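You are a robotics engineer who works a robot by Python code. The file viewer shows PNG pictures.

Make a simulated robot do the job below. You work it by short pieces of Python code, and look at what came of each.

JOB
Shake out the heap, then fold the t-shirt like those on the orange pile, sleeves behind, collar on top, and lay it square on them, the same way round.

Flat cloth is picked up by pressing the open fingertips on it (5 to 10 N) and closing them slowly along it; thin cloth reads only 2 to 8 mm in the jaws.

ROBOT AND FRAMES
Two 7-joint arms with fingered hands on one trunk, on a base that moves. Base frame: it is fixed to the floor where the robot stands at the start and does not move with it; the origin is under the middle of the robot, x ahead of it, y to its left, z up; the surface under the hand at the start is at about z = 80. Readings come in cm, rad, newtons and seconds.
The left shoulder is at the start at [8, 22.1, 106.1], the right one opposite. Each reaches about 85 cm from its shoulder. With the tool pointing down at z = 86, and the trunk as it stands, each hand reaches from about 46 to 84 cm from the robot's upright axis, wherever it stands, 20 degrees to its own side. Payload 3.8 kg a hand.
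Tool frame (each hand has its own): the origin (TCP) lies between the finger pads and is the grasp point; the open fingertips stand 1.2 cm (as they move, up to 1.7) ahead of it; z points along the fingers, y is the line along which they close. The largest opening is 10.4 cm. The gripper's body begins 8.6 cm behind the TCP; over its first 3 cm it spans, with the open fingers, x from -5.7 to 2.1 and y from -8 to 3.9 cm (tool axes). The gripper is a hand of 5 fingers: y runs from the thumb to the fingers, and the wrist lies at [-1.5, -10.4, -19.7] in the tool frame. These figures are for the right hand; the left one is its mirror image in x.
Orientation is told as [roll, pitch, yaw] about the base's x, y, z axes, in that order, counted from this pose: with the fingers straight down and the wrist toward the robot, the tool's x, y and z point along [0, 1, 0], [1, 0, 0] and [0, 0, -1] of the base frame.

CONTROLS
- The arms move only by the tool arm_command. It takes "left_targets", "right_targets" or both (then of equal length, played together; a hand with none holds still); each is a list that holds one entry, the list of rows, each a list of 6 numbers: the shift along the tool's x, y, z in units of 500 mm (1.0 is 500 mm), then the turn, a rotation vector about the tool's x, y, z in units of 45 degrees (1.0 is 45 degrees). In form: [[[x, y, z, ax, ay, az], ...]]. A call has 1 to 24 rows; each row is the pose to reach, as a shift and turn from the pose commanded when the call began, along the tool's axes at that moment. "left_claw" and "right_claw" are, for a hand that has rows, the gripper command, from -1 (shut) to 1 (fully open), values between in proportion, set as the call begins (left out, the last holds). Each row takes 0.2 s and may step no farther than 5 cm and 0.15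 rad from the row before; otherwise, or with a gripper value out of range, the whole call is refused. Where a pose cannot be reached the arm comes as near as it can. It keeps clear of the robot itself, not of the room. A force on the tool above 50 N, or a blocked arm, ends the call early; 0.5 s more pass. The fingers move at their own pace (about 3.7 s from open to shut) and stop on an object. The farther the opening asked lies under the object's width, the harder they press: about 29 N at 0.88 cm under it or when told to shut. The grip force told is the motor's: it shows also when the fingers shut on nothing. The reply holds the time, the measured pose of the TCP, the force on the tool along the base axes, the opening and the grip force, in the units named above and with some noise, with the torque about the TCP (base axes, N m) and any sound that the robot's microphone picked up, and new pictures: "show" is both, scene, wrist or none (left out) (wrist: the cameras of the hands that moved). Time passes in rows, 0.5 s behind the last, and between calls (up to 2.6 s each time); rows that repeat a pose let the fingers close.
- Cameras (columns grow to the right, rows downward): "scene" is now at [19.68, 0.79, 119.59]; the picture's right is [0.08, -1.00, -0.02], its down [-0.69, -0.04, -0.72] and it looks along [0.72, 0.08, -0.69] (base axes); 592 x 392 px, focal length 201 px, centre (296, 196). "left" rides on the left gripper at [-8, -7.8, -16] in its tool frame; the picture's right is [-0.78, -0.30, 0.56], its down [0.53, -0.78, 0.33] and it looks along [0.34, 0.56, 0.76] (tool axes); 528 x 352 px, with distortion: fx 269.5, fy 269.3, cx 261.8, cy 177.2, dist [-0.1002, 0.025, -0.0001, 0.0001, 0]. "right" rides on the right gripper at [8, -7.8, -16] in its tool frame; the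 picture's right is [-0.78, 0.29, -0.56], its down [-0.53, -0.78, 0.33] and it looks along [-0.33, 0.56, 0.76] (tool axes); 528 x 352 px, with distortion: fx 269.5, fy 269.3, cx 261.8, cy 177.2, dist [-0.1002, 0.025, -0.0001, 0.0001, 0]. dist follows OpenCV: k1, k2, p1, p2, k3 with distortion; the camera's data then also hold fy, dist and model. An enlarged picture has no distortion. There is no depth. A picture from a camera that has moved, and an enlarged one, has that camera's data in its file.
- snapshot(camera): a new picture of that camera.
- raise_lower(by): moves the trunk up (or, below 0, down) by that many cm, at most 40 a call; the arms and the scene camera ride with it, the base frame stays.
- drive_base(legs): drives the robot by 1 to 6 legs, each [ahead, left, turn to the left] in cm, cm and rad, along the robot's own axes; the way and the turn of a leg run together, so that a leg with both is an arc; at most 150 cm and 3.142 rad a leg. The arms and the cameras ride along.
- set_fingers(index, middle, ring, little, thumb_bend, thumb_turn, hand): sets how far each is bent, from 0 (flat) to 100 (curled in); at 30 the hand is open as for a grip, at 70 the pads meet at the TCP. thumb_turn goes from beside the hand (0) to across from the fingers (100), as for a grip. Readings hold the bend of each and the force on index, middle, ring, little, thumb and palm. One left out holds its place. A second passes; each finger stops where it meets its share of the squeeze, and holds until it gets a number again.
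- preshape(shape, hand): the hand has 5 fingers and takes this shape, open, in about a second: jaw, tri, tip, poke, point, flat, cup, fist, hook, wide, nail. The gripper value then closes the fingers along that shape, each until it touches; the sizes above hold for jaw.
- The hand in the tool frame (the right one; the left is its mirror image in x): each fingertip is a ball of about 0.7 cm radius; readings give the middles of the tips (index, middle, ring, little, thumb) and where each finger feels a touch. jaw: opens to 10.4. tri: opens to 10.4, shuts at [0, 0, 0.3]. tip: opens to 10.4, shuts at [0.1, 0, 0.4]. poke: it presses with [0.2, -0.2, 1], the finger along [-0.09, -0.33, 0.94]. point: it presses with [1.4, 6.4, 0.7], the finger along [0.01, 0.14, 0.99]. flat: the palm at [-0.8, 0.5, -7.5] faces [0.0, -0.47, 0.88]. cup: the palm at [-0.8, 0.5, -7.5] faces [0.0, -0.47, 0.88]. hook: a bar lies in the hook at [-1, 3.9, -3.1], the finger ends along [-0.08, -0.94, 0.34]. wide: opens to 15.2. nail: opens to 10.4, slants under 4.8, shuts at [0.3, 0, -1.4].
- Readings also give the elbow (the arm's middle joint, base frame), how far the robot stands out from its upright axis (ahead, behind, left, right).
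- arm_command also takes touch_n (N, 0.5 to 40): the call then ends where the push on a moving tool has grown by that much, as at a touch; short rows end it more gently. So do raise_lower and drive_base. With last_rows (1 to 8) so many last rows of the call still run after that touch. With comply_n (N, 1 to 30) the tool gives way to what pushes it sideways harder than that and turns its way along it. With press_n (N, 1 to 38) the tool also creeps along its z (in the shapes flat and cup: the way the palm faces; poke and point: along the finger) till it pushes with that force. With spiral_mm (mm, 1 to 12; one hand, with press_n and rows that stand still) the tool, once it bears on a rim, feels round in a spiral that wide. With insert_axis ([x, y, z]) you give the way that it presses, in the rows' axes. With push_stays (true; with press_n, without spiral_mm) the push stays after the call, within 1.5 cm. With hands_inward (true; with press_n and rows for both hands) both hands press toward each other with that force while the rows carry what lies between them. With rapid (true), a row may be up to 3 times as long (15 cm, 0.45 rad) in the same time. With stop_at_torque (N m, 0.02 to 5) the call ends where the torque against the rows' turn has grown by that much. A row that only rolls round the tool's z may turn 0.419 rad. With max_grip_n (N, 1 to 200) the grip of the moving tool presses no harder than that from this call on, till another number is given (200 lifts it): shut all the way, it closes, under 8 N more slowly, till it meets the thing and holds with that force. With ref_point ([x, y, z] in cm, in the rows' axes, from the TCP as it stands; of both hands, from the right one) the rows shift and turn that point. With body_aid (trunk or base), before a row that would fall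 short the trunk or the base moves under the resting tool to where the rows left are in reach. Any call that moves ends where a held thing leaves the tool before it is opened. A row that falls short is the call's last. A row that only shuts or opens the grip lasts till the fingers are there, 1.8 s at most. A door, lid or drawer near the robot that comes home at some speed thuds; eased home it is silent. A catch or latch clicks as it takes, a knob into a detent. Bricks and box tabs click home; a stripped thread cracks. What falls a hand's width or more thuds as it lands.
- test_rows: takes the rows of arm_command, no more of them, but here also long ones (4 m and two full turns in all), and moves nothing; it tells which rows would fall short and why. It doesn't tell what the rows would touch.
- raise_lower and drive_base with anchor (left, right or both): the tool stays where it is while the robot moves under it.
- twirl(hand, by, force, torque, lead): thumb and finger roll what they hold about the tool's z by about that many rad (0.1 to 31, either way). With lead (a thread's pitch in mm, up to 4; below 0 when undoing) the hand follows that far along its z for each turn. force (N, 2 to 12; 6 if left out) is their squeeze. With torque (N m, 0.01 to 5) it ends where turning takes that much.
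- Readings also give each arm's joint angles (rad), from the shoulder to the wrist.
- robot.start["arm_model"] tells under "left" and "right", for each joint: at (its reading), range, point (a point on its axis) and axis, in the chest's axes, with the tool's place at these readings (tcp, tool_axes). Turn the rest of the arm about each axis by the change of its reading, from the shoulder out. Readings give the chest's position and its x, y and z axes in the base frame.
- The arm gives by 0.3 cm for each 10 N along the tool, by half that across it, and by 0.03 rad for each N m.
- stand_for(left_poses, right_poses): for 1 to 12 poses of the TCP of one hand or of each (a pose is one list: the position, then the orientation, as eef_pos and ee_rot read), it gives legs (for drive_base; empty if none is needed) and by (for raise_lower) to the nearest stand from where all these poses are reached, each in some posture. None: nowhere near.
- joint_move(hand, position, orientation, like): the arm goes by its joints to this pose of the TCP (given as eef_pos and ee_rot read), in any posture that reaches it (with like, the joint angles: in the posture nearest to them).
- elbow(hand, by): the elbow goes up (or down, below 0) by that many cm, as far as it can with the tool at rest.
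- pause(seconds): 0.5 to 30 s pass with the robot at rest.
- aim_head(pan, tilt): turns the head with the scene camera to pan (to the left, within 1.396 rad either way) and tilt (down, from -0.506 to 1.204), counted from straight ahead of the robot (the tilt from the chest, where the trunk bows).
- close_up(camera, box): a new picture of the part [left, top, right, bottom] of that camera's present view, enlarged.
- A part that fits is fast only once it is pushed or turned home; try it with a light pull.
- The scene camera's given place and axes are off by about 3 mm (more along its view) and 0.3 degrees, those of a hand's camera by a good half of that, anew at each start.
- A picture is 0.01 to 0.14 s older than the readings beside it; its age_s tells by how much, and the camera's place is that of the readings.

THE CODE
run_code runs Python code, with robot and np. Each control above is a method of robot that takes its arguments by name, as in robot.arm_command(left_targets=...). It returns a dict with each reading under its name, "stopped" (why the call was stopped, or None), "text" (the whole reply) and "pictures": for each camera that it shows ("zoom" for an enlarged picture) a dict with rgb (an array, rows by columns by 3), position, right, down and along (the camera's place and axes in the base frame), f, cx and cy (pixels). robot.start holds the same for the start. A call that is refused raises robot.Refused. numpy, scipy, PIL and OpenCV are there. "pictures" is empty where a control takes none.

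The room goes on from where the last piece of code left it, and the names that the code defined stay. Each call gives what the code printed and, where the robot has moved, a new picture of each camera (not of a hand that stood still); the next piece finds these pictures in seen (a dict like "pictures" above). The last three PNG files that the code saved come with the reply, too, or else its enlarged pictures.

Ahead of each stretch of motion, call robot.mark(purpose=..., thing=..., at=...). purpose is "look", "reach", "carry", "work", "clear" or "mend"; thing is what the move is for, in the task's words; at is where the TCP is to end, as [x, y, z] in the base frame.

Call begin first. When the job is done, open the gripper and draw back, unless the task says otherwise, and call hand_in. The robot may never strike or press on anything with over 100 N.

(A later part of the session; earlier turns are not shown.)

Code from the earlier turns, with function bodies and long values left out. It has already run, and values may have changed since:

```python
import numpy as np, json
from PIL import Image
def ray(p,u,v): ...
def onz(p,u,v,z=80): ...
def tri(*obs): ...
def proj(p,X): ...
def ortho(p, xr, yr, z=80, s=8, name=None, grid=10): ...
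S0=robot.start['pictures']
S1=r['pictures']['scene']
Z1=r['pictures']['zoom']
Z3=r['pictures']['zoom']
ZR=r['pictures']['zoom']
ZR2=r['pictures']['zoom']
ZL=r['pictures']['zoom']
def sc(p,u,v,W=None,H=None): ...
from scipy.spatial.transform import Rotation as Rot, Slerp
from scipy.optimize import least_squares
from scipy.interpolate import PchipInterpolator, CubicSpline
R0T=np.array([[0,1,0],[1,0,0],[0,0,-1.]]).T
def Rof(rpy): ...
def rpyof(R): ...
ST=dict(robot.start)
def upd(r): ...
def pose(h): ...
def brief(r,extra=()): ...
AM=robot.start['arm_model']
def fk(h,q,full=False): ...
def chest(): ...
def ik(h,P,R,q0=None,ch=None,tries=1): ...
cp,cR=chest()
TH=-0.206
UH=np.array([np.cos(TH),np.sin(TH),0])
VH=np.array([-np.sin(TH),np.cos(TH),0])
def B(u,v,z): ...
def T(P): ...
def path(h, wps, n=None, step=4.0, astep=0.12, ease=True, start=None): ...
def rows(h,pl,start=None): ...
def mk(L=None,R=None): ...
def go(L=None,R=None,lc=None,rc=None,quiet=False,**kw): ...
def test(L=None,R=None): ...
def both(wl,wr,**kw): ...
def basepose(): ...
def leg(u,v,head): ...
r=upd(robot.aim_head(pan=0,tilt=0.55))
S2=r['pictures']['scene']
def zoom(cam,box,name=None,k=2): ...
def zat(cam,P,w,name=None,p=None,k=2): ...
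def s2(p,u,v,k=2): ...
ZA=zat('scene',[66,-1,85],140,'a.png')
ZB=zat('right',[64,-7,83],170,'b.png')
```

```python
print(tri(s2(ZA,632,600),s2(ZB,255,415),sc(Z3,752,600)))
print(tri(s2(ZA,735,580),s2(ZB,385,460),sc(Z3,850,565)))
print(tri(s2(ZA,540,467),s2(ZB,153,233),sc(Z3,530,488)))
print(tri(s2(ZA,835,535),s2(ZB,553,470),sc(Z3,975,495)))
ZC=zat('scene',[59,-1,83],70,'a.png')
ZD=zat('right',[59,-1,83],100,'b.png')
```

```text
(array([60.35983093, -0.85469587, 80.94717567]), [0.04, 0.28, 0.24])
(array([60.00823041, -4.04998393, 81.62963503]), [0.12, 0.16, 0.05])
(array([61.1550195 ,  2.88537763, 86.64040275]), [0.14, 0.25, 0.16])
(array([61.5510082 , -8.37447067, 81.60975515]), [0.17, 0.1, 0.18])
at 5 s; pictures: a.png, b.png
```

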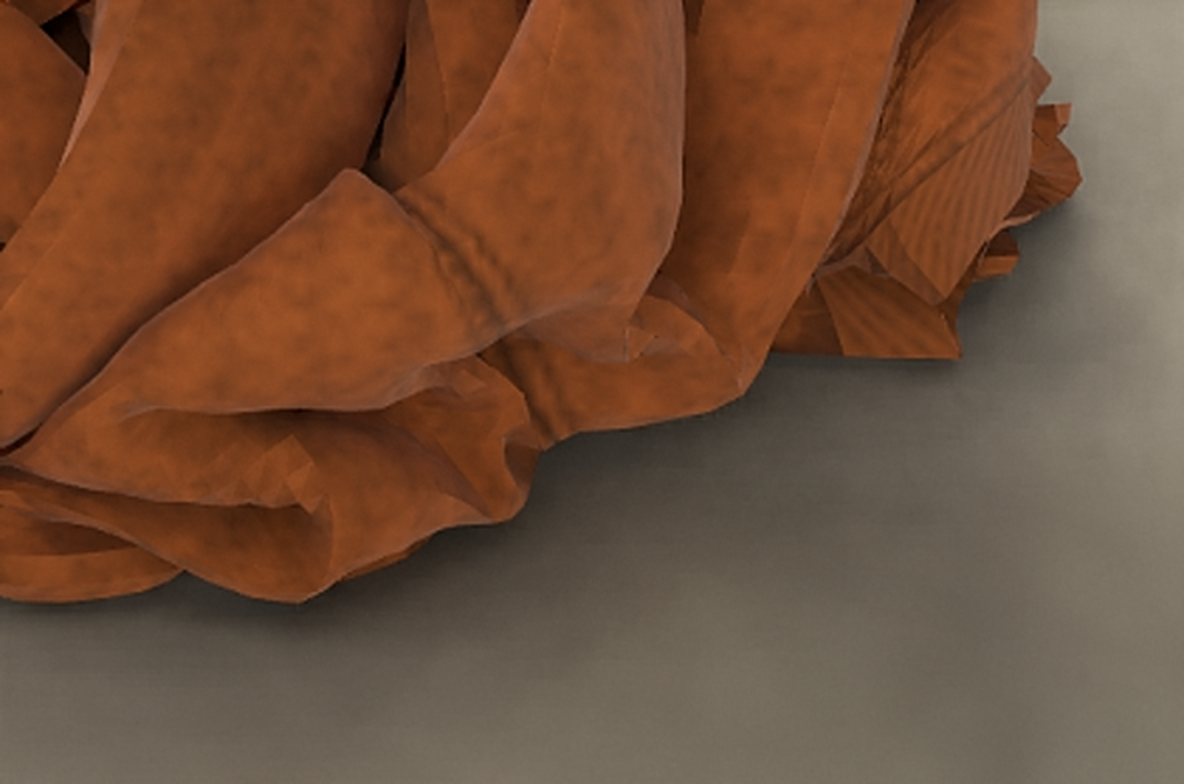

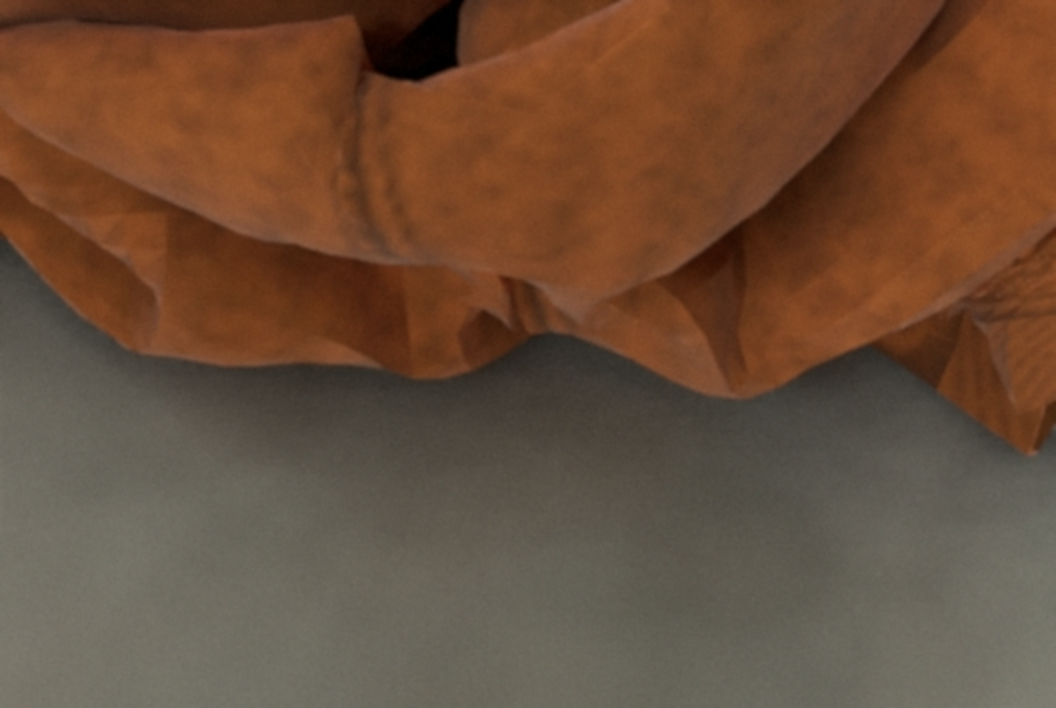

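```python
def cl(w): return float(2*w/10.4-1)
Rg=Rof([0,-0.42,-0.1])
robot.mark(purpose='reach',thing='t-shirt shoulder in the heap',at=[60.3,-2,82])
pl=path('right',[((55.5,-2.5,92),Rg),((58.6,-2,85.5),Rg)],step=3.5)
test(R=pl)
r=go(R=pl,rc=cl(5.0),show='both')
print(r['right_fingertips'])
```

```text
every row is in reach
right fingertips at the last pose, as now bent (base frame): [[64.1, -1.9, 87.7], [64.0, -3.6, 87.6], [63.7, -5.3, 88.0], [62.6, -6.7, 89.6], [53.3, -1.4, 83.0]]
t 7.6 stopped: None
  left [56.83, 36.21, 102.88] [-0.007, 0.007, -0.206] F [0.5, -0.2, 0.5] w 10.37 gf 0.0 ff [0.0, 0.0, 0.0, 0.0, 0.0, 0.0]
  right [58.61, -1.96, 85.52] [0.004, -0.423, -0.101] F [-0.1, 0.0, 0.3] w 4.99 gf 0.0 ff [0.1, 0.1, 0.1, 0.1, 0.0, 0.0]
  | right joints allow a turn about the tool's z of: [1.396, -2.793]
[[0.62, 3.22, 0.43], [-1.05, 3.24, 0.41], [-2.7, 3.3, 0.03], [-4.29, 3.51, -1.14], [0.02, -3.25, 0.37]]
at 8 s; pictures: scene, right
```

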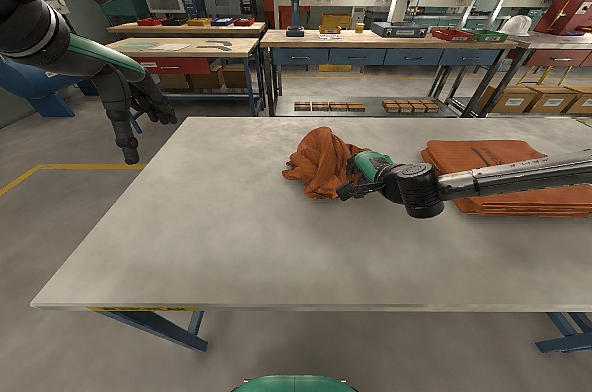

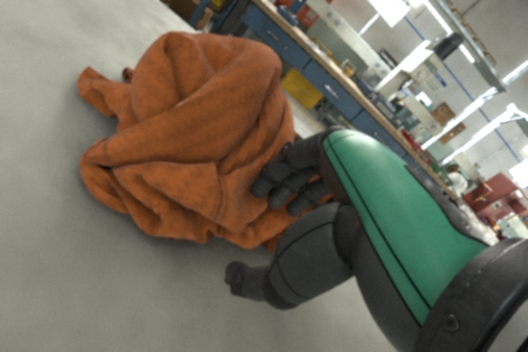

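```python
print(ST['right_elbow'])
pl=path('right',[((60.0,-2,82.6),Rg),((60.1,-2,81.2),Rg)],step=0.8,ease=False)
r=go(R=pl,touch_n=5,show='wrist')
def tips(h):
    P,R=pose(h);return (P+np.array(ST[h+'_fingertips'])@R.T)
print(tips('right').round(2))
```

```text
[22.28, -22.1, 117.29]
t 9.7 stopped: stopped in row 5 (right hand): the force on the tool changed by as much as was asked; the commanded pose now lies on the row's line, as far along as the tool got
  left [56.82, 36.23, 102.87] [-0.007, 0.007, -0.204] F [0.2, 0.1, 0.1] w 10.37 gf 0.1 ff [0.0, 0.0, 0.1, 0.0, 0.0, 0.1]
  right [59.9, -2.02, 83.13] [-0.002, -0.419, -0.1] F [-0.3, 0.1, 1.8] w 4.95 gf 0.1 ff [0.0, 0.0, 0.0, 0.1, 1.3, 0.1]
  | right joints allow a turn about the tool's z of: [1.047, -2.618]
  | stopped in row 5 (right hand): the force on the tool changed by as much as was asked; the commanded pose now lies on the row's line, as far along as the tool got
[[63.06 -1.72 84.05]
 [62.91 -3.38 84.08]
 [62.64 -5.01 84.45]
 [62.2  -6.56 85.61]
 [57.09 -1.7  81.55]]
at 10 s; pictures: scene, right
```

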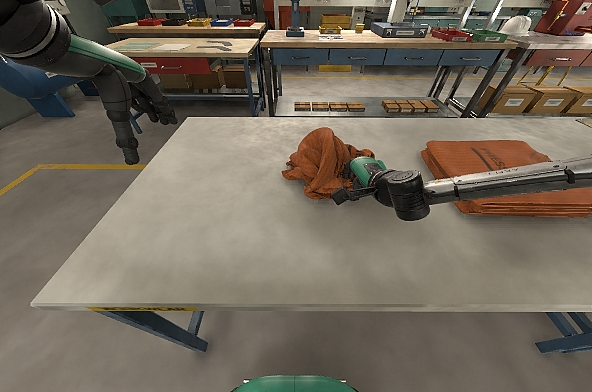

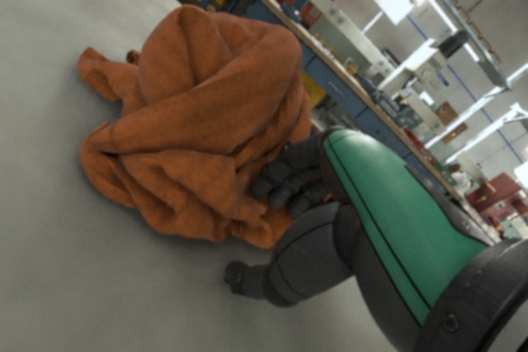

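```python
pl=path('right',[((61.1,-2.1,82.1),Rg)],n=9,ease=False);pl+= [pl[-1]]*3
r=go(R=pl,rc=-1,show='wrist')
print(tips('right').round(2))
zoom('right',[170,150,350,270],'a.png');
```

```text
t 12.8 stopped: None
  left [56.77, 36.26, 102.88] [-0.007, 0.005, -0.206] F [0.2, -0.1, 0.0] w 10.37 gf 0.1 ff [0.1, 0.1, 0.0, 0.0, 0.1, 0.0]
  right [61.2, -2.08, 82.35] [0.0, -0.424, -0.1] F [-1.2, 0.0, 5.2] w 0.0 gf 29.2 ff [0.0, 0.1, 0.0, 0.0, 0.1, 0.0]
  | right joints allow a turn about the tool's z of: [1.047, -2.443]
[[61.95 -1.57 82.09]
 [61.15 -3.17 82.16]
 [60.86 -4.74 82.21]
 [60.5  -6.29 83.51]
 [60.71 -2.13 81.77]]
at 13 s; pictures: scene, right, a.png
```

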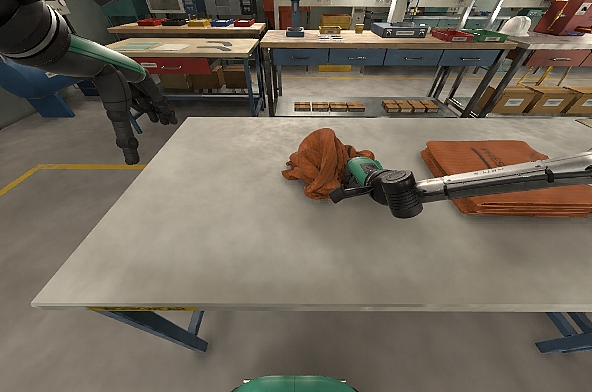

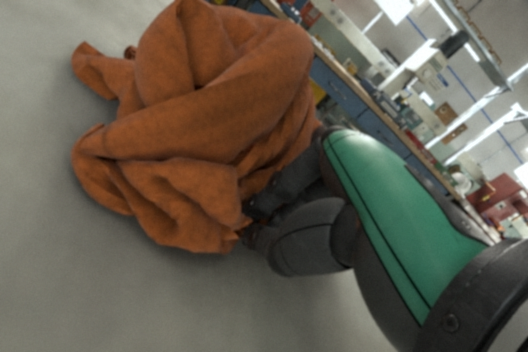

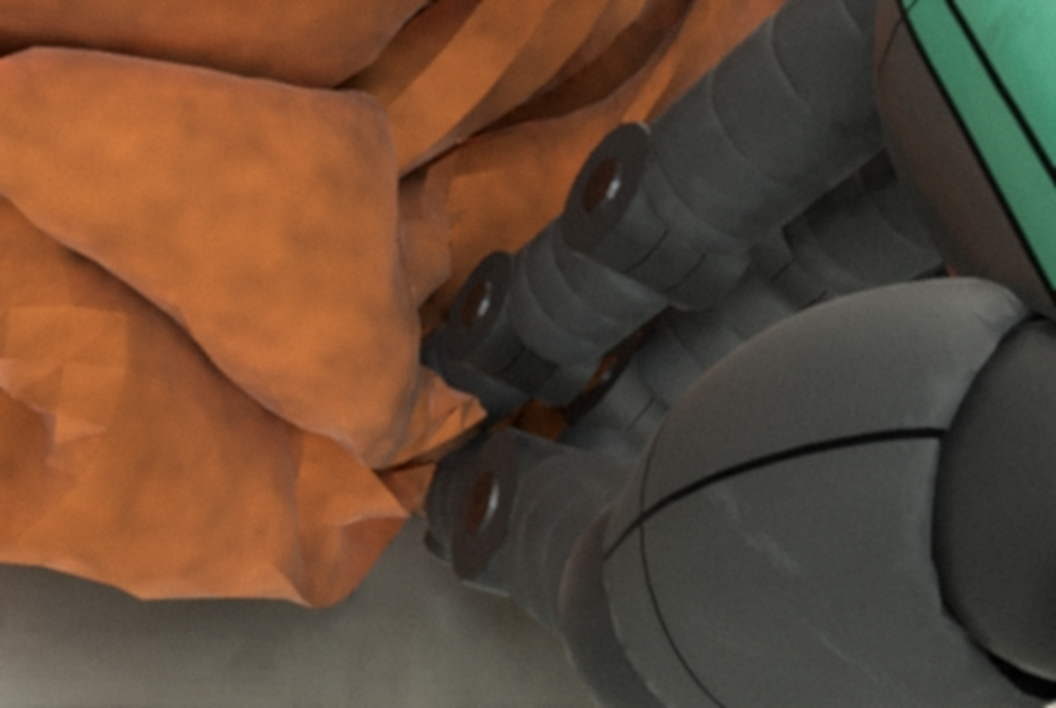

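```python
robot.mark(purpose='work',thing='t-shirt: lift it out of the heap',at=[60,-1,96])
pl=path('right',[((60.8,-2,87),Rg),((60,-1,96),Rof([0,-0.55,-0.1]))],step=2.2)
r=go(R=pl,show='both')
zoom('right',[150,130,390,290],'a.png');
```

```text
t 15.0 stopped: None
  left [56.81, 36.21, 102.87] [-0.007, 0.007, -0.206] F [0.0, 0.0, 0.5] w 10.37 gf 0.1 ff [0.1, 0.1, 0.0, 0.0, 0.0, 0.0]
  right [60.04, -1.0, 95.76] [0.003, -0.544, -0.101] F [0.1, -0.1, -0.6] w 0.0 gf 29.3 ff [0.0, 0.0, 0.0, 0.1, 0.1, 0.0]
  | right joints allow a turn about the tool's z of: [1.396, -2.793]
at 15 s; pictures: scene, right, a.png
```

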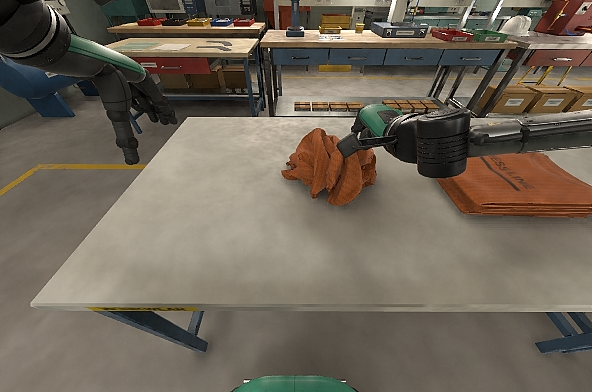

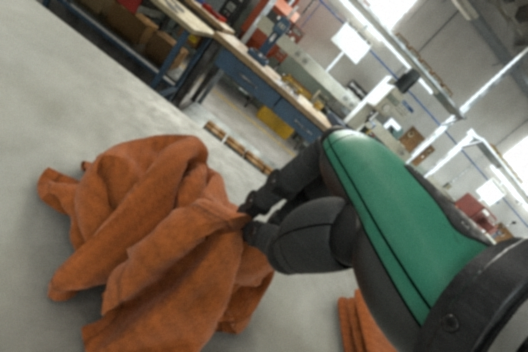

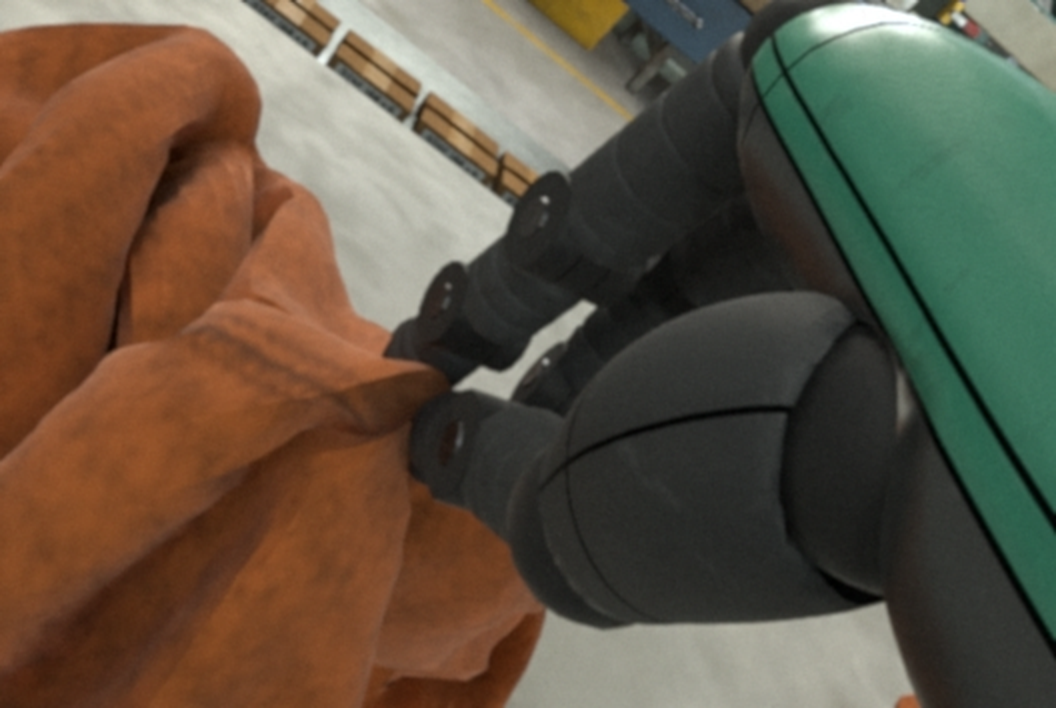

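```python
def RT(roll,pitch,yaw): return Rof([roll,pitch,yaw+TH])
robot.mark(purpose='work',thing='t-shirt: lift it out of the heap',at=B(60,18,156).tolist())
pl=path('right',[(B(60,14,115),RT(0,-0.9,0.2)),(B(60,18,136),RT(0,-1.3,0.3))],step=3.5)
t=test(R=pl)
if t.get('every row is in reach') is not None or 'every row' in t['text']:
    r=go(R=pl,show='none')
    r=upd(robot.raise_lower(by=20));brief(r,('chest','trunk','stands'))
```

```text
every row is in reach
right fingertips at the last pose, as now bent (base frame): [[63.1, 6.3, 136.7], [62.4, 4.4, 135.5], [62.7, 2.8, 135.8], [61.7, 1.1, 136.5], [62.5, 5.5, 135.7]]
t 18.5 stopped: None
  left [56.84, 36.21, 102.89] [-0.007, 0.007, -0.206] F [0.4, 0.0, 0.6] w 10.37 gf 0.1 ff [0.0, 0.0, 0.0, 0.0, 0.0, 0.0]
  right [62.35, 5.47, 135.97] [-0.023, -1.295, 0.114] F [-0.1, 0.0, -1.3] w 0.0 gf 29.5 ff [0.0, 0.1, 0.1, 0.1, 0.0, 0.1]
  | right joints allow a turn about the tool's z of: [0.873, -1.92]
t 21.6 stopped: None
  left [56.89, 36.2, 122.76] [-0.007, 0.01, -0.204] F [0.4, -0.2, 0.0] w 10.37 gf 0.1 ff [0.0, 0.0, 0.1, 0.0, 0.0, 0.1]
  right [62.58, 5.44, 155.77] [-0.028, -1.3, 0.119] F [0.2, -0.1, -1.7] w 0.0 gf 29.0 ff [0.0, 0.1, 0.1, 0.1, 0.0, 0.0]
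  | trunk travel left (down, up): [-34.9, 10.7]
  | stands out: [62.0, 34.0, 52.0, 46.0]
  | chest position: [2.97, 24.71, 127.9]
  | chest axes: [[0.9784, -0.2042, -0.0325], [0.2043, 0.9789, 0.0], [0.0318, -0.0066, 0.9995]]
at 22 s; pictures: scene, right, left
```

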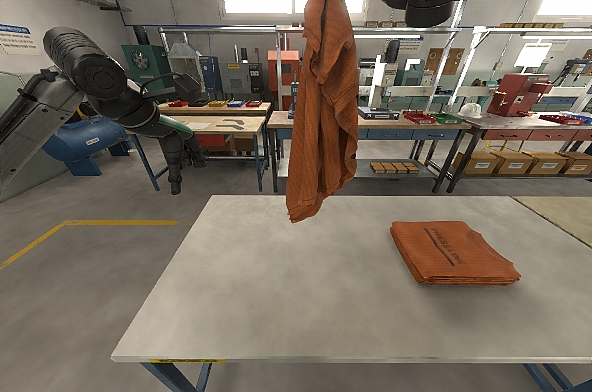

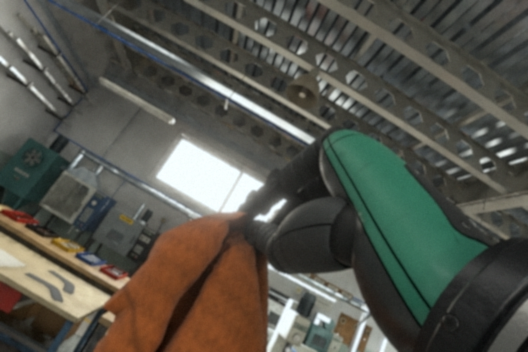

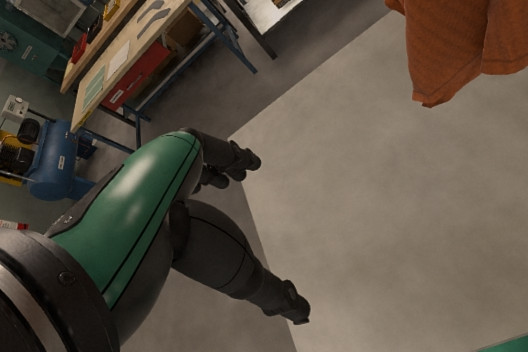

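```python
robot.mark(purpose='look',thing='hanging t-shirt',at=B(60,18,156).tolist())
r=upd(robot.aim_head(pan=-0.1,tilt=0.2));S3=r['pictures']['scene']
print(T(S3['position']))
ZA=zat('scene',B(60,18,143),220,'a.png')
ZB=zat('scene',B(60,18,123),200,'b.png')
ZC=zat('scene',B(60,18,104),170,'c.png')
```

```text
[ 10.64992184  23.88336795 146.44      ]
at 24 s; pictures: scene, a.png, b.png, c.png
```

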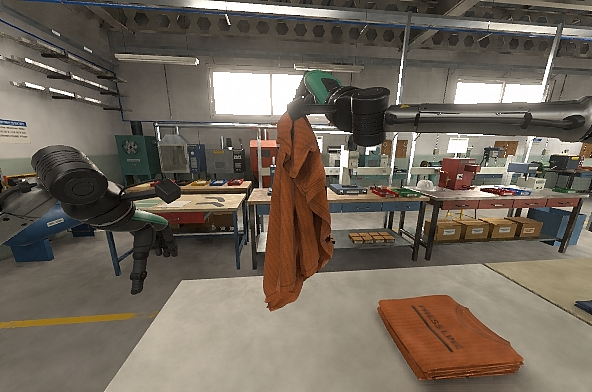

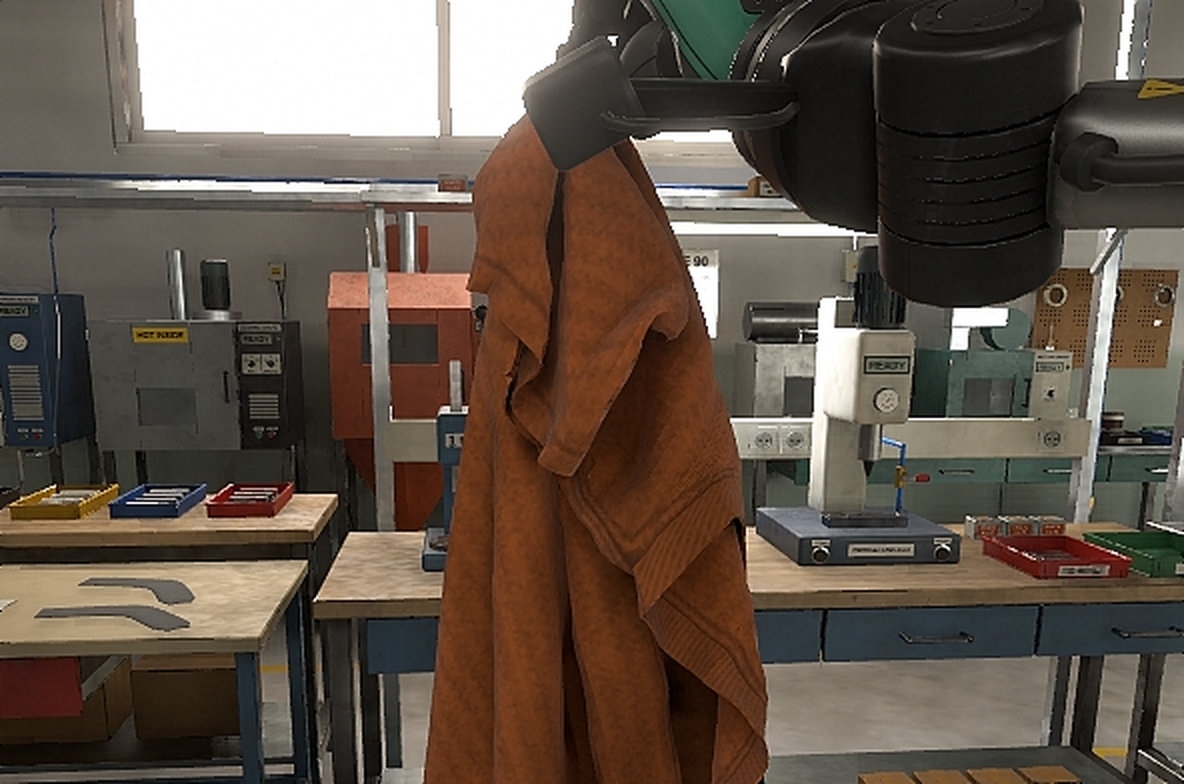

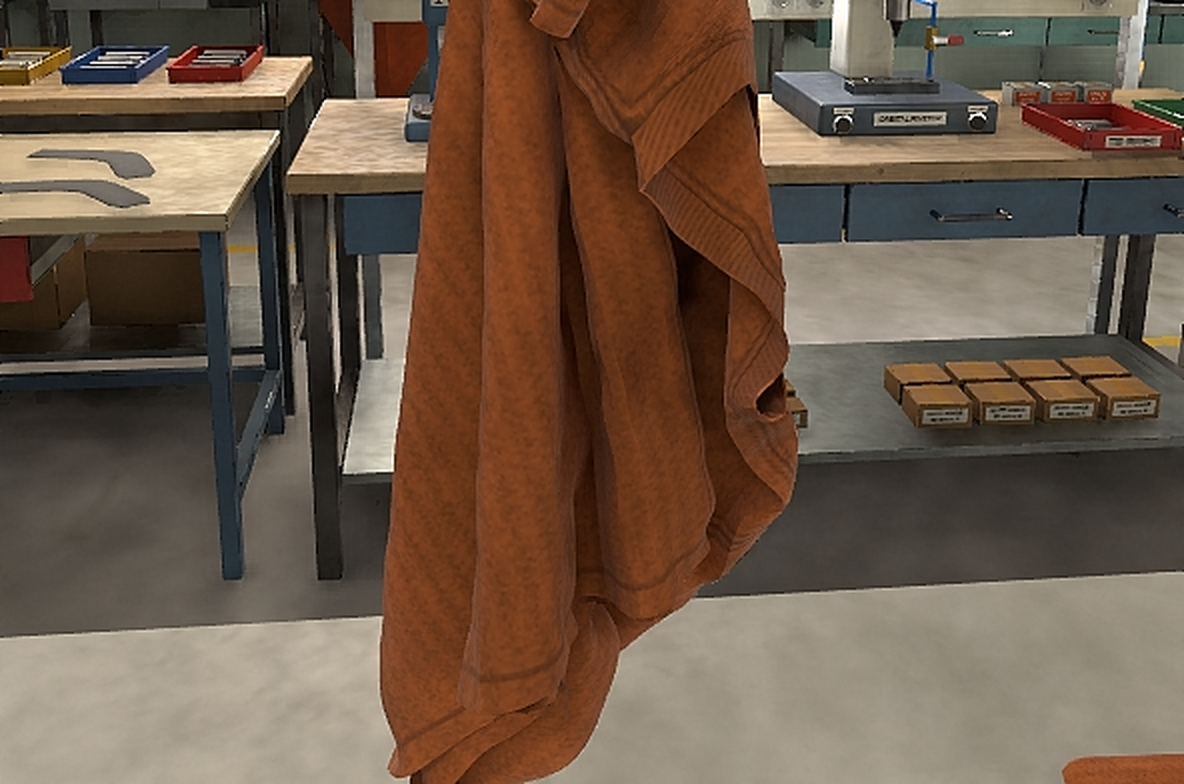

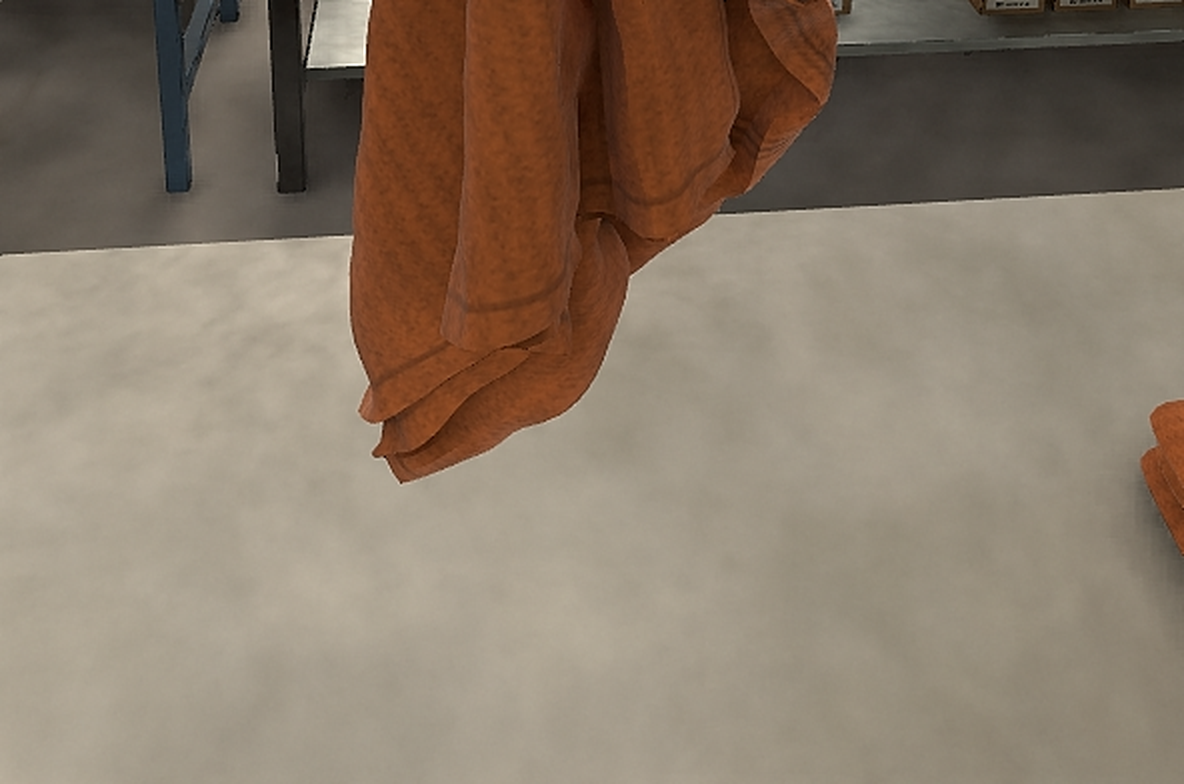

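```python
L3=robot.snapshot(camera='left')['pictures']['left']
ZL=zoom('left',[348,0,528,120],'a.png')
ZD=zat('scene',B(60,12,121),90,'b.png')
ZE=zat('scene',B(60,16,140),110,'c.png')
def onu(p,u,v,U):
    o,d=ray(p,u,v);return T(o+d*(U-o@UH)/(d@UH))
print(T(tri(s2(ZC,400,482),(L3,428,107))[0]),tri(s2(ZC,400,482),(L3,428,107))[1])
for nm,o in dict(A=s2(ZA,560,480),nA=s2(ZA,640,600),nB=s2(ZB,785,410),B=s2(ZB,785,505),B2=s2(ZB,730,570),hem=s2(ZC,650,240)).items():
    print(nm,onu(*o,55).round(1),onu(*o,60).round(1),onu(*o,65).round(1))
```

```text
[63.80044457 26.39617117 97.08944558] [0.12, 0.12]
A [ 55.   20.1 139.9] [ 60.   19.7 139.1] [ 65.   19.3 138.4]
nA [ 55.   16.7 134.6] [ 60.   15.9 133.3] [ 65.  15. 132.]
nB [ 55.   10.6 124.4] [ 60.    9.1 121.9] [ 65.    7.6 119.4]
B [ 55.   10.4 120. ] [ 60.    8.9 117. ] [ 65.    7.4 114. ]
B2 [ 55.   12.7 117. ] [ 60.   11.4 113.7] [ 65.   10.2 110.4]
hem [ 55.   16.7 114.8] [ 60.   15.9 111.3] [ 65.   15.1 107.7]
at 24 s; pictures: a.png, b.png, c.png
```

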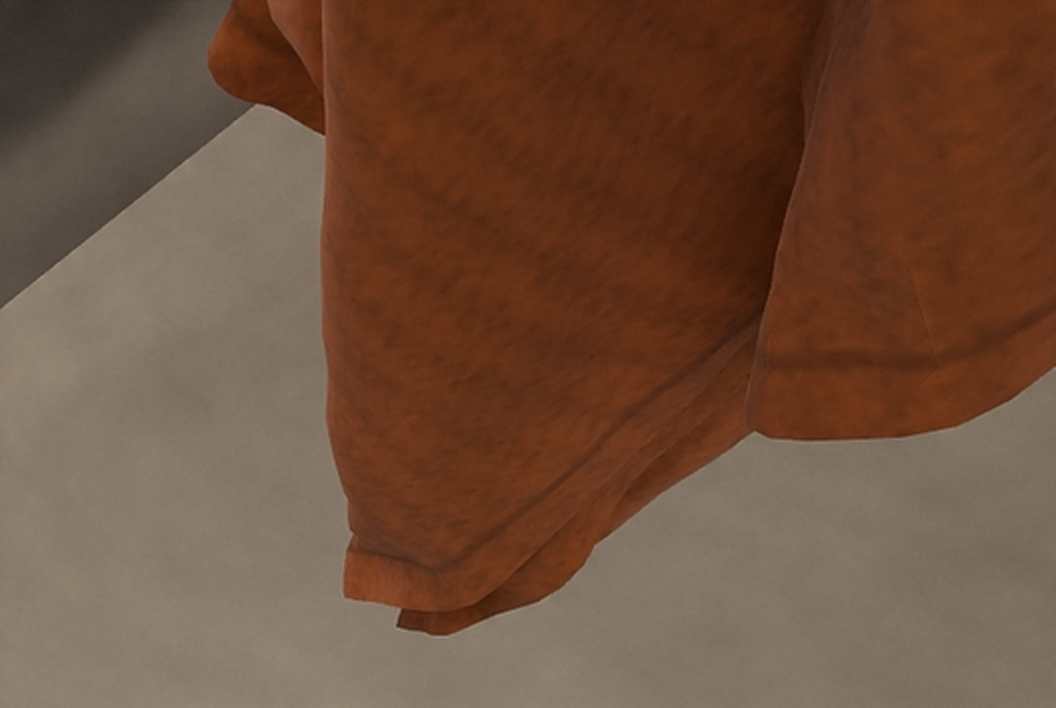

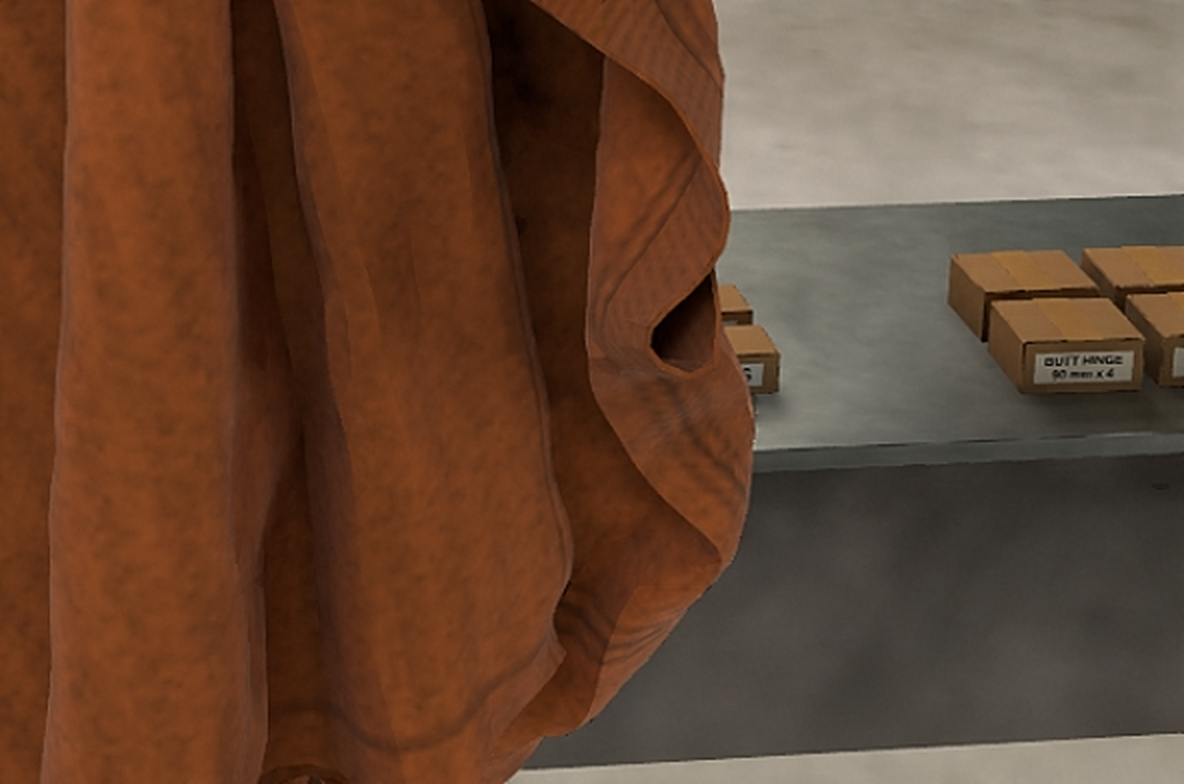

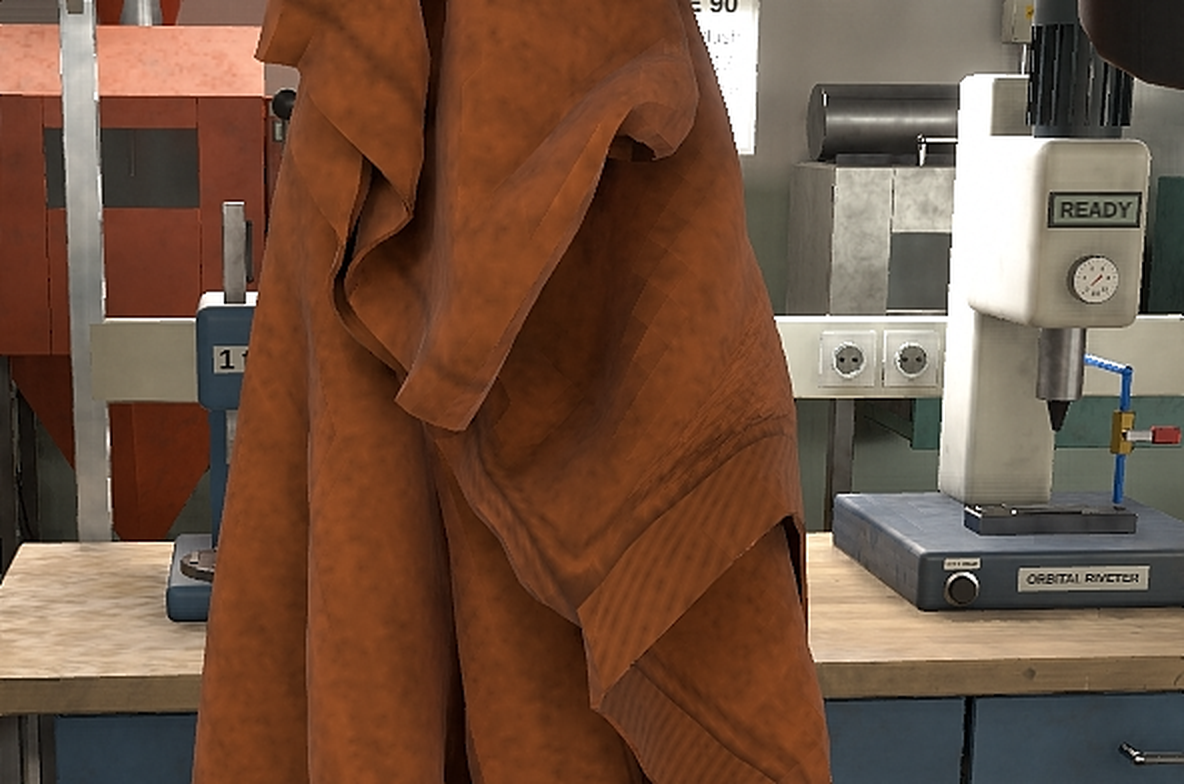

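```python
def Rzy(z,y):
    z=np.array(z,float);z/=np.linalg.norm(z);y=np.array(y,float);y-=z*(y@z);y/=np.linalg.norm(y)
    return np.stack([np.cross(y,z),y,z],1)
def RB(z,y): return Rzy(B(*z),B(*y))
print(ST['right_joint angles'],ST['left_joint angles'])
for P,Rr in [((60,30,156),RT(0,-1.3,-0.2)),((60,30,156),RT(0,-1.0,-0.3)),((58,28,154),RT(0,-0.8,-0.5)),((56,28,154),RT(0,-0.6,-0.7)),((60,22,156),RT(0,-1.0,-0.4)),((60,22,156),RT(0,-1.3,-0.4))]:
    e,q=ik('right',B(*P),Rr);print(P,round(e,2),q.round(2))
    print('   ',robot.test_rows(**mk(R=path('right',[(B(*P),Rr)])))['text'].split('\n')[0])
for P,Rr in [((42,28,119),RB((1,-0.3,-0.1),(0,1,0))),((54,24,117),RB((1,-0.3,-0.1),(0,1,0))),((54,24,117),RB((1,0,-0.1),(0,1,0))),((54,18,117),RB((1,-0.2,-0.1),(0,1,0)))]:
    e,q=ik('left',B(*P),Rr);print(P,round(e,2),q.round(2))
    print('   ',robot.test_rows(**mk(L=path('left',[(B(*P),Rr)])))['text'].split('\n')[0])
print('legs',T(onz(S2,205,349,0)),T(onz(S2,540,349,0)))
```

```text
[-0.62, 2.457, 1.108, 1.717, 0.171, -0.644, 1.941] [1.22, 0.892, -0.648, 1.976, 1.054, -1.798, 0.745]
(60, 30, 156) 10.69 [-1.    2.53  1.57  1.82  0.12 -1.05  1.51]
    right hand would fall short: row 2, 3, 4, 5 (row 2: joint 2 at its end (1 is at the shoulder); short by 1.5 cm and 0.052 rad; another posture of the arm reaches the last pose; with body_aid the robot looks for a place from which the rows are in reach)
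(60, 30, 156) 12.97 [-0.9   2.53  1.57  1.79  0.49 -1.1   1.43]
    right hand would fall short: row 3, 4, 5, 6, 7 (row 3: joint 2 at its end (1 is at the shoulder); short by 2.3 cm and 0.122 rad; another posture of the arm reaches the last pose; with body_aid the robot looks for a place from which the rows are in reach)
(58, 28, 154) 14.22 [-0.84  2.53  1.57  1.81  0.7  -1.3   1.44]
    right hand would fall short: row 3, 4, 5, 6, 7, 8, 9 (row 3: joint 2 at its end (1 is at the shoulder); short by 0.9 cm and 0.087 rad; another posture of the arm reaches the last pose; with body_aid the robot looks for a place from which the rows are in reach)
(56, 28, 154) 16.98 [-0.76  2.53  1.57  1.8   0.94 -1.43  1.53]
    right hand would fall short: row 4, 5, 6, 7, 8, 9, 10, 11, 12 (row 4: joint 2 at its end (1 is at the shoulder); short by 1.3 cm and 0.14 rad; the last pose is in reach with the trunk moved by 10.0 cm; with body_aid the robot looks for a place from which the rows are in reach)
(60, 22, 156) 9.31 [-0.88  2.53  1.57  1.75  0.5  -1.27  1.37]
    right hand would fall short: row 4, 5, 6, 7, 8 (row 4: joint 2 at its end (1 is at the shoulder); short by 0.9 cm and 0.14 rad; another posture of the arm reaches the last pose; with body_aid the robot looks for a place from which the rows are in reach)
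(60, 22, 156) 8.16 [-0.99  2.53  1.57  1.81  0.12 -1.28  1.42]
    right hand would fall short: row 3, 4, 5, 6, 7 (row 3: joint 2 at its end (1 is at the shoulder); short by 0.3 cm and 0.052 rad; another posture of the arm reaches the last pose; with body_aid the robot looks for a place from which the rows are in reach)
(42, 28, 119) 0.0 [ 0.65  0.31 -1.22  2.31 -0.88 -1.97  2.58]
    left hand would fall short: row 10, 11, 12, 13, 14, 15, 16, 17, 18, 19 (row 10: joint 4 at its end (1 is at the shoulder); short by 0.8 cm and 0.07 rad; another posture of the arm reaches the last pose; with body_aid the robot looks for a place from which the rows are in reach)
(54, 24, 117) 0.0 [ 0.79  0.18 -1.13  1.86 -0.72 -1.72  2.74]
    every row is in reach
(54, 24, 117) 0.0 [ 0.85 -0.02 -1.15  1.59 -0.85 -1.96  2.75]
    every row is in reach
(54, 18, 117) 0.0 [ 0.95 -0.04 -1.27  1.58 -0.66 -1.88  2.85]
    every row is in reach
legs [33.88034497 68.20395727  0.        ] [ 34.06333328 -91.30180097   0.        ]
at 24 s; pictures: scene
```

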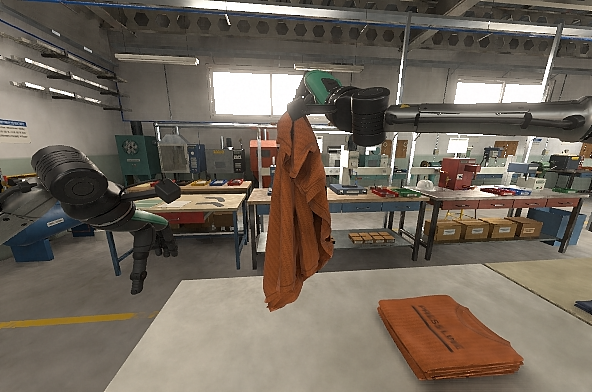

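```python
def rod(a,t):
    K=np.array([[0,-a[2],a[1]],[a[2],0,-a[0]],[-a[1],a[0],0]]);return np.eye(3)+np.sin(t)*K+(1-np.cos(t))*K@K
AX={h:np.array(AM[h]['axis'])/np.linalg.norm(AM[h]['axis'],axis=1)[:,None] for h in AM}
PT={h:np.array(AM[h]['point']) for h in AM};RG={h:np.array(AM[h]['range']) for h in AM}
def fkj(h,q):
    m=AM[h];R=np.eye(3);t=np.zeros(3);pts=[];ax=[]
    for i in range(7):
        a=AX[h][i];p=PT[h][i];pts.append(R@p+t);ax.append(R@a)
        Ri=rod(a,q[i]-m['at'][i]);t=R@(p-Ri@p)+t;R=R@Ri
    P=R@np.array(m['tcp'])+t;Rt=R@np.array(m['tool_axes']).T
    pts=np.array(pts);ax=np.array(ax)
    J=np.vstack([np.cross(ax,P-pts).T,20*ax.T])
    return P,Rt,J,pts
def newton(h,q,Pc,Rc,it=30,clip=False):
    q=q.copy()
    for _ in range(it):
        P,R,J,pts=fkj(h,q);e=np.r_[Pc-P,20*Rot.from_matrix(Rc@R.T).as_rotvec()]
        if np.linalg.norm(e)<0.02:break
        d=J.T@np.linalg.solve(J@J.T+0.5*np.eye(6),e);m=np.abs(d).max()
        q+=d*min(1,0.3/m)
        if clip:q=np.clip(q,RG[h][:,0],RG[h][:,1])
    return q,np.linalg.norm(e),J,pts
def margin(h,q): return float(np.minimum(q-RG[h][:,0],RG[h][:,1]-q).min())
def scan(h,P,R,q0=None,ch=None,n=14,st=0.2,show=True):
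    cp,cR=ch or chest();Pc=cR.T@(np.array(P)-cp);Rc=cR.T@R
    q,e,J,pts=newton(h,np.array(q0 if q0 is not None else ST[h+'_joint angles'],float),Pc,Rc,80)
    if e>0.2:
        if show:print('unreachable',e)
        return []
    out=[]
    for sg in(1,-1):
        qq=q.copy();JJ=J;prev=None;o=[]
        for k in range(n):
            nv=np.linalg.svd(JJ)[2][-1]
            if prev is None: nv=nv*sg*np.sign(nv[np.abs(nv).argmax()])
            elif nv@prev<0: nv=-nv
            prev=nv;qq,e,JJ,pp=newton(h,qq+st*nv,Pc,Rc)
            o.append((qq.copy(),T(cp+cR@pp[3])))
        out=o[::-1]+[(q,T(cp+cR@pts[3]))] if sg==1 else out+o
    if show:
        for qq,el in out:
            if margin(h,qq)>-0.1:print(qq.round(2),'el',el.round(0),'m',round(margin(h,qq),2))
    return out
print(T(ST['right_elbow']));scan('right',*pose('right'),st=0.3);print()
scan('right',B(60,28,156),RT(0,-1.1,-0.3),st=0.3);print()
scan('left',B(54,20,117),RB((1,-0.3,-0.1),(0,1,0)),st=0.3);
```

```text
[ 17.48881758 -13.73308995 146.3       ]
[-1.24  2.42  1.88  1.72  0.26 -0.74  1.29] el [ 24. -14. 136.] m -0.08
[-1.08  2.4   1.68  1.72  0.25 -0.71  1.45] el [ 23. -15. 139.] m 0.07
[-0.92  2.39  1.49  1.72  0.23 -0.69  1.6 ] el [ 21. -15. 141.] m 0.17
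[-0.77  2.41  1.29  1.72  0.2  -0.66  1.77] el [ 19. -15. 144.] m 0.15
[-0.62  2.46  1.11  1.72  0.17 -0.64  1.94] el [ 18. -14. 146.] m 0.11
[-0.49  2.52  0.93  1.72  0.13 -0.63  2.13] el [ 16. -12. 149.] m 0.04
[-0.37  2.61  0.77  1.72  0.08 -0.62  2.33] el [ 14. -10. 151.] m -0.04


[ 1.22  0.15 -1.52  1.73 -0.29 -1.92  3.09] el [ 29.  48. 117.] m -0.08
[ 1.07  0.13 -1.39  1.73 -0.46 -1.87  2.96] el [ 27.  48. 113.] m 0.05
[ 0.92  0.1  -1.25  1.73 -0.63 -1.8   2.83] el [ 25.  47. 110.] m 0.17
[ 0.78  0.04 -1.12  1.74 -0.79 -1.71  2.72] el [ 23.  45. 107.] m 0.28
[ 0.63 -0.04 -1.    1.73 -0.94 -1.59  2.62] el [ 19.  43. 105.] m 0.36
[ 0.49 -0.15 -0.88  1.73 -1.08 -1.46  2.54] el [ 16.  40. 103.] m 0.26
[ 0.36 -0.27 -0.78  1.73 -1.23 -1.32  2.48] el [ 13.  37. 102.] m 0.14
[ 0.23 -0.4  -0.69  1.73 -1.37 -1.16  2.43] el [  9.  34. 103.] m 0.0
at 24 s; pictures: none, as the robot has not moved
```

```python
qn=np.array([2.0,0.5,-1.5,1.7,0.0,-1.0,1.9])
o=scan('right',B(60,28,155),RT(0,-1.1,-0.3),q0=qn,st=0.35);print()
o2=scan('right',B(60,28,155),RT(0,-1.1,-0.3),q0=[2.0,0.5,-1.5,1.7,2.5,1.0,-1.2],st=0.35);print()
o3=scan('right',B(48,3,103),RT(0,0,0),q0=[1.693, 1.14, -0.88, 2.168, 1.314, -1.71, 0.908],ch=(B(4.1,25,107.05),Rot.from_euler('z',TH).as_matrix()@np.array(robot.start['chest axes']).T),st=0.35)
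print(AM['right']['at'],AM['left']['at'])
```

```text
[ 1.53 -0.42 -0.44  1.2  -0.77 -1.36  0.61] el [ 28.  16. 129.] m -0.02
[ 1.62 -0.28 -0.63  1.2  -0.57 -1.45  0.72] el [ 29.  12. 131.] m 0.12
[ 1.72 -0.17 -0.81  1.2  -0.36 -1.51  0.84] el [ 30.  10. 133.] m 0.24
[ 1.84 -0.07 -1.    1.2  -0.15 -1.54  0.97] el [ 30.   7. 136.] m 0.33
[ 1.97 -0.01 -1.2   1.2   0.06 -1.55  1.1 ] el [ 29.   6. 139.] m 0.4
[ 2.11  0.03 -1.4   1.2   0.26 -1.53  1.23] el [ 27.   5. 143.] m 0.44
[ 2.26  0.04 -1.6   1.2   0.46 -1.48  1.36] el [ 25.   4. 146.] m 0.45
[ 2.41  0.02 -1.81  1.2   0.66 -1.41  1.47] el [ 23.   5. 148.] m 0.43
[ 2.55 -0.03 -2.01  1.2   0.86 -1.32  1.57] el [ 20.   6. 151.] m 0.38
[ 2.68 -0.11 -2.21  1.2   1.05 -1.2   1.66] el [ 17.   8. 152.] m 0.29
[ 2.8  -0.21 -2.41  1.2   1.25 -1.08  1.72] el [ 14.  11. 153.] m 0.16
[ 2.9  -0.34 -2.59  1.2   1.45 -0.94  1.76] el [ 12.  14. 153.] m -0.03

[ 1.55 -0.39 -0.48  1.2   2.41  1.38 -2.52] el [ 28.  15. 129.] m 0.01
[ 1.64 -0.26 -0.66  1.2   2.61  1.46 -2.4 ] el [ 29.  12. 131.] m 0.14
[ 1.74 -0.15 -0.85  1.2   2.82  1.52 -2.28] el [ 30.   9. 134.] m 0.04

[ 1.35  0.9  -0.46  2.18  1.11 -1.97  0.82] el [ 26. -19. 100.] m 0.04
[ 1.5   1.04 -0.65  2.18  1.23 -1.83  0.88] el [ 24. -21. 103.] m 0.18
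[ 1.7   1.14 -0.88  2.18  1.31 -1.72  0.92] el [ 22. -23. 106.] m 0.29
[ 1.91  1.19 -1.12  2.18  1.37 -1.63  0.94] el [ 21. -23. 109.] m 0.33
[ 2.14  1.22 -1.37  2.18  1.42 -1.55  0.95] el [ 20. -24. 111.] m 0.33
[ 2.37  1.23 -1.62  2.18  1.47 -1.48  0.96] el [ 19. -24. 113.] m 0.33
[ 2.6   1.21 -1.86  2.18  1.52 -1.41  0.97] el [ 18. -23. 115.] m 0.33
[ 2.83  1.18 -2.11  2.18  1.57 -1.33  0.97] el [ 16. -23. 117.] m 0.14
[ 3.04  1.11 -2.35  2.18  1.63 -1.23  0.97] el [ 15. -22. 119.] m -0.07
[0.09425, 2.1677, 0.64507, 2.06682, 1.82736, -1.16745, 0.8491] [1.69262, 1.139, -0.88, 2.16735, 1.31458, -1.7099, 0.9074]
at 24 s; pictures: none, as the robot has not moved
```

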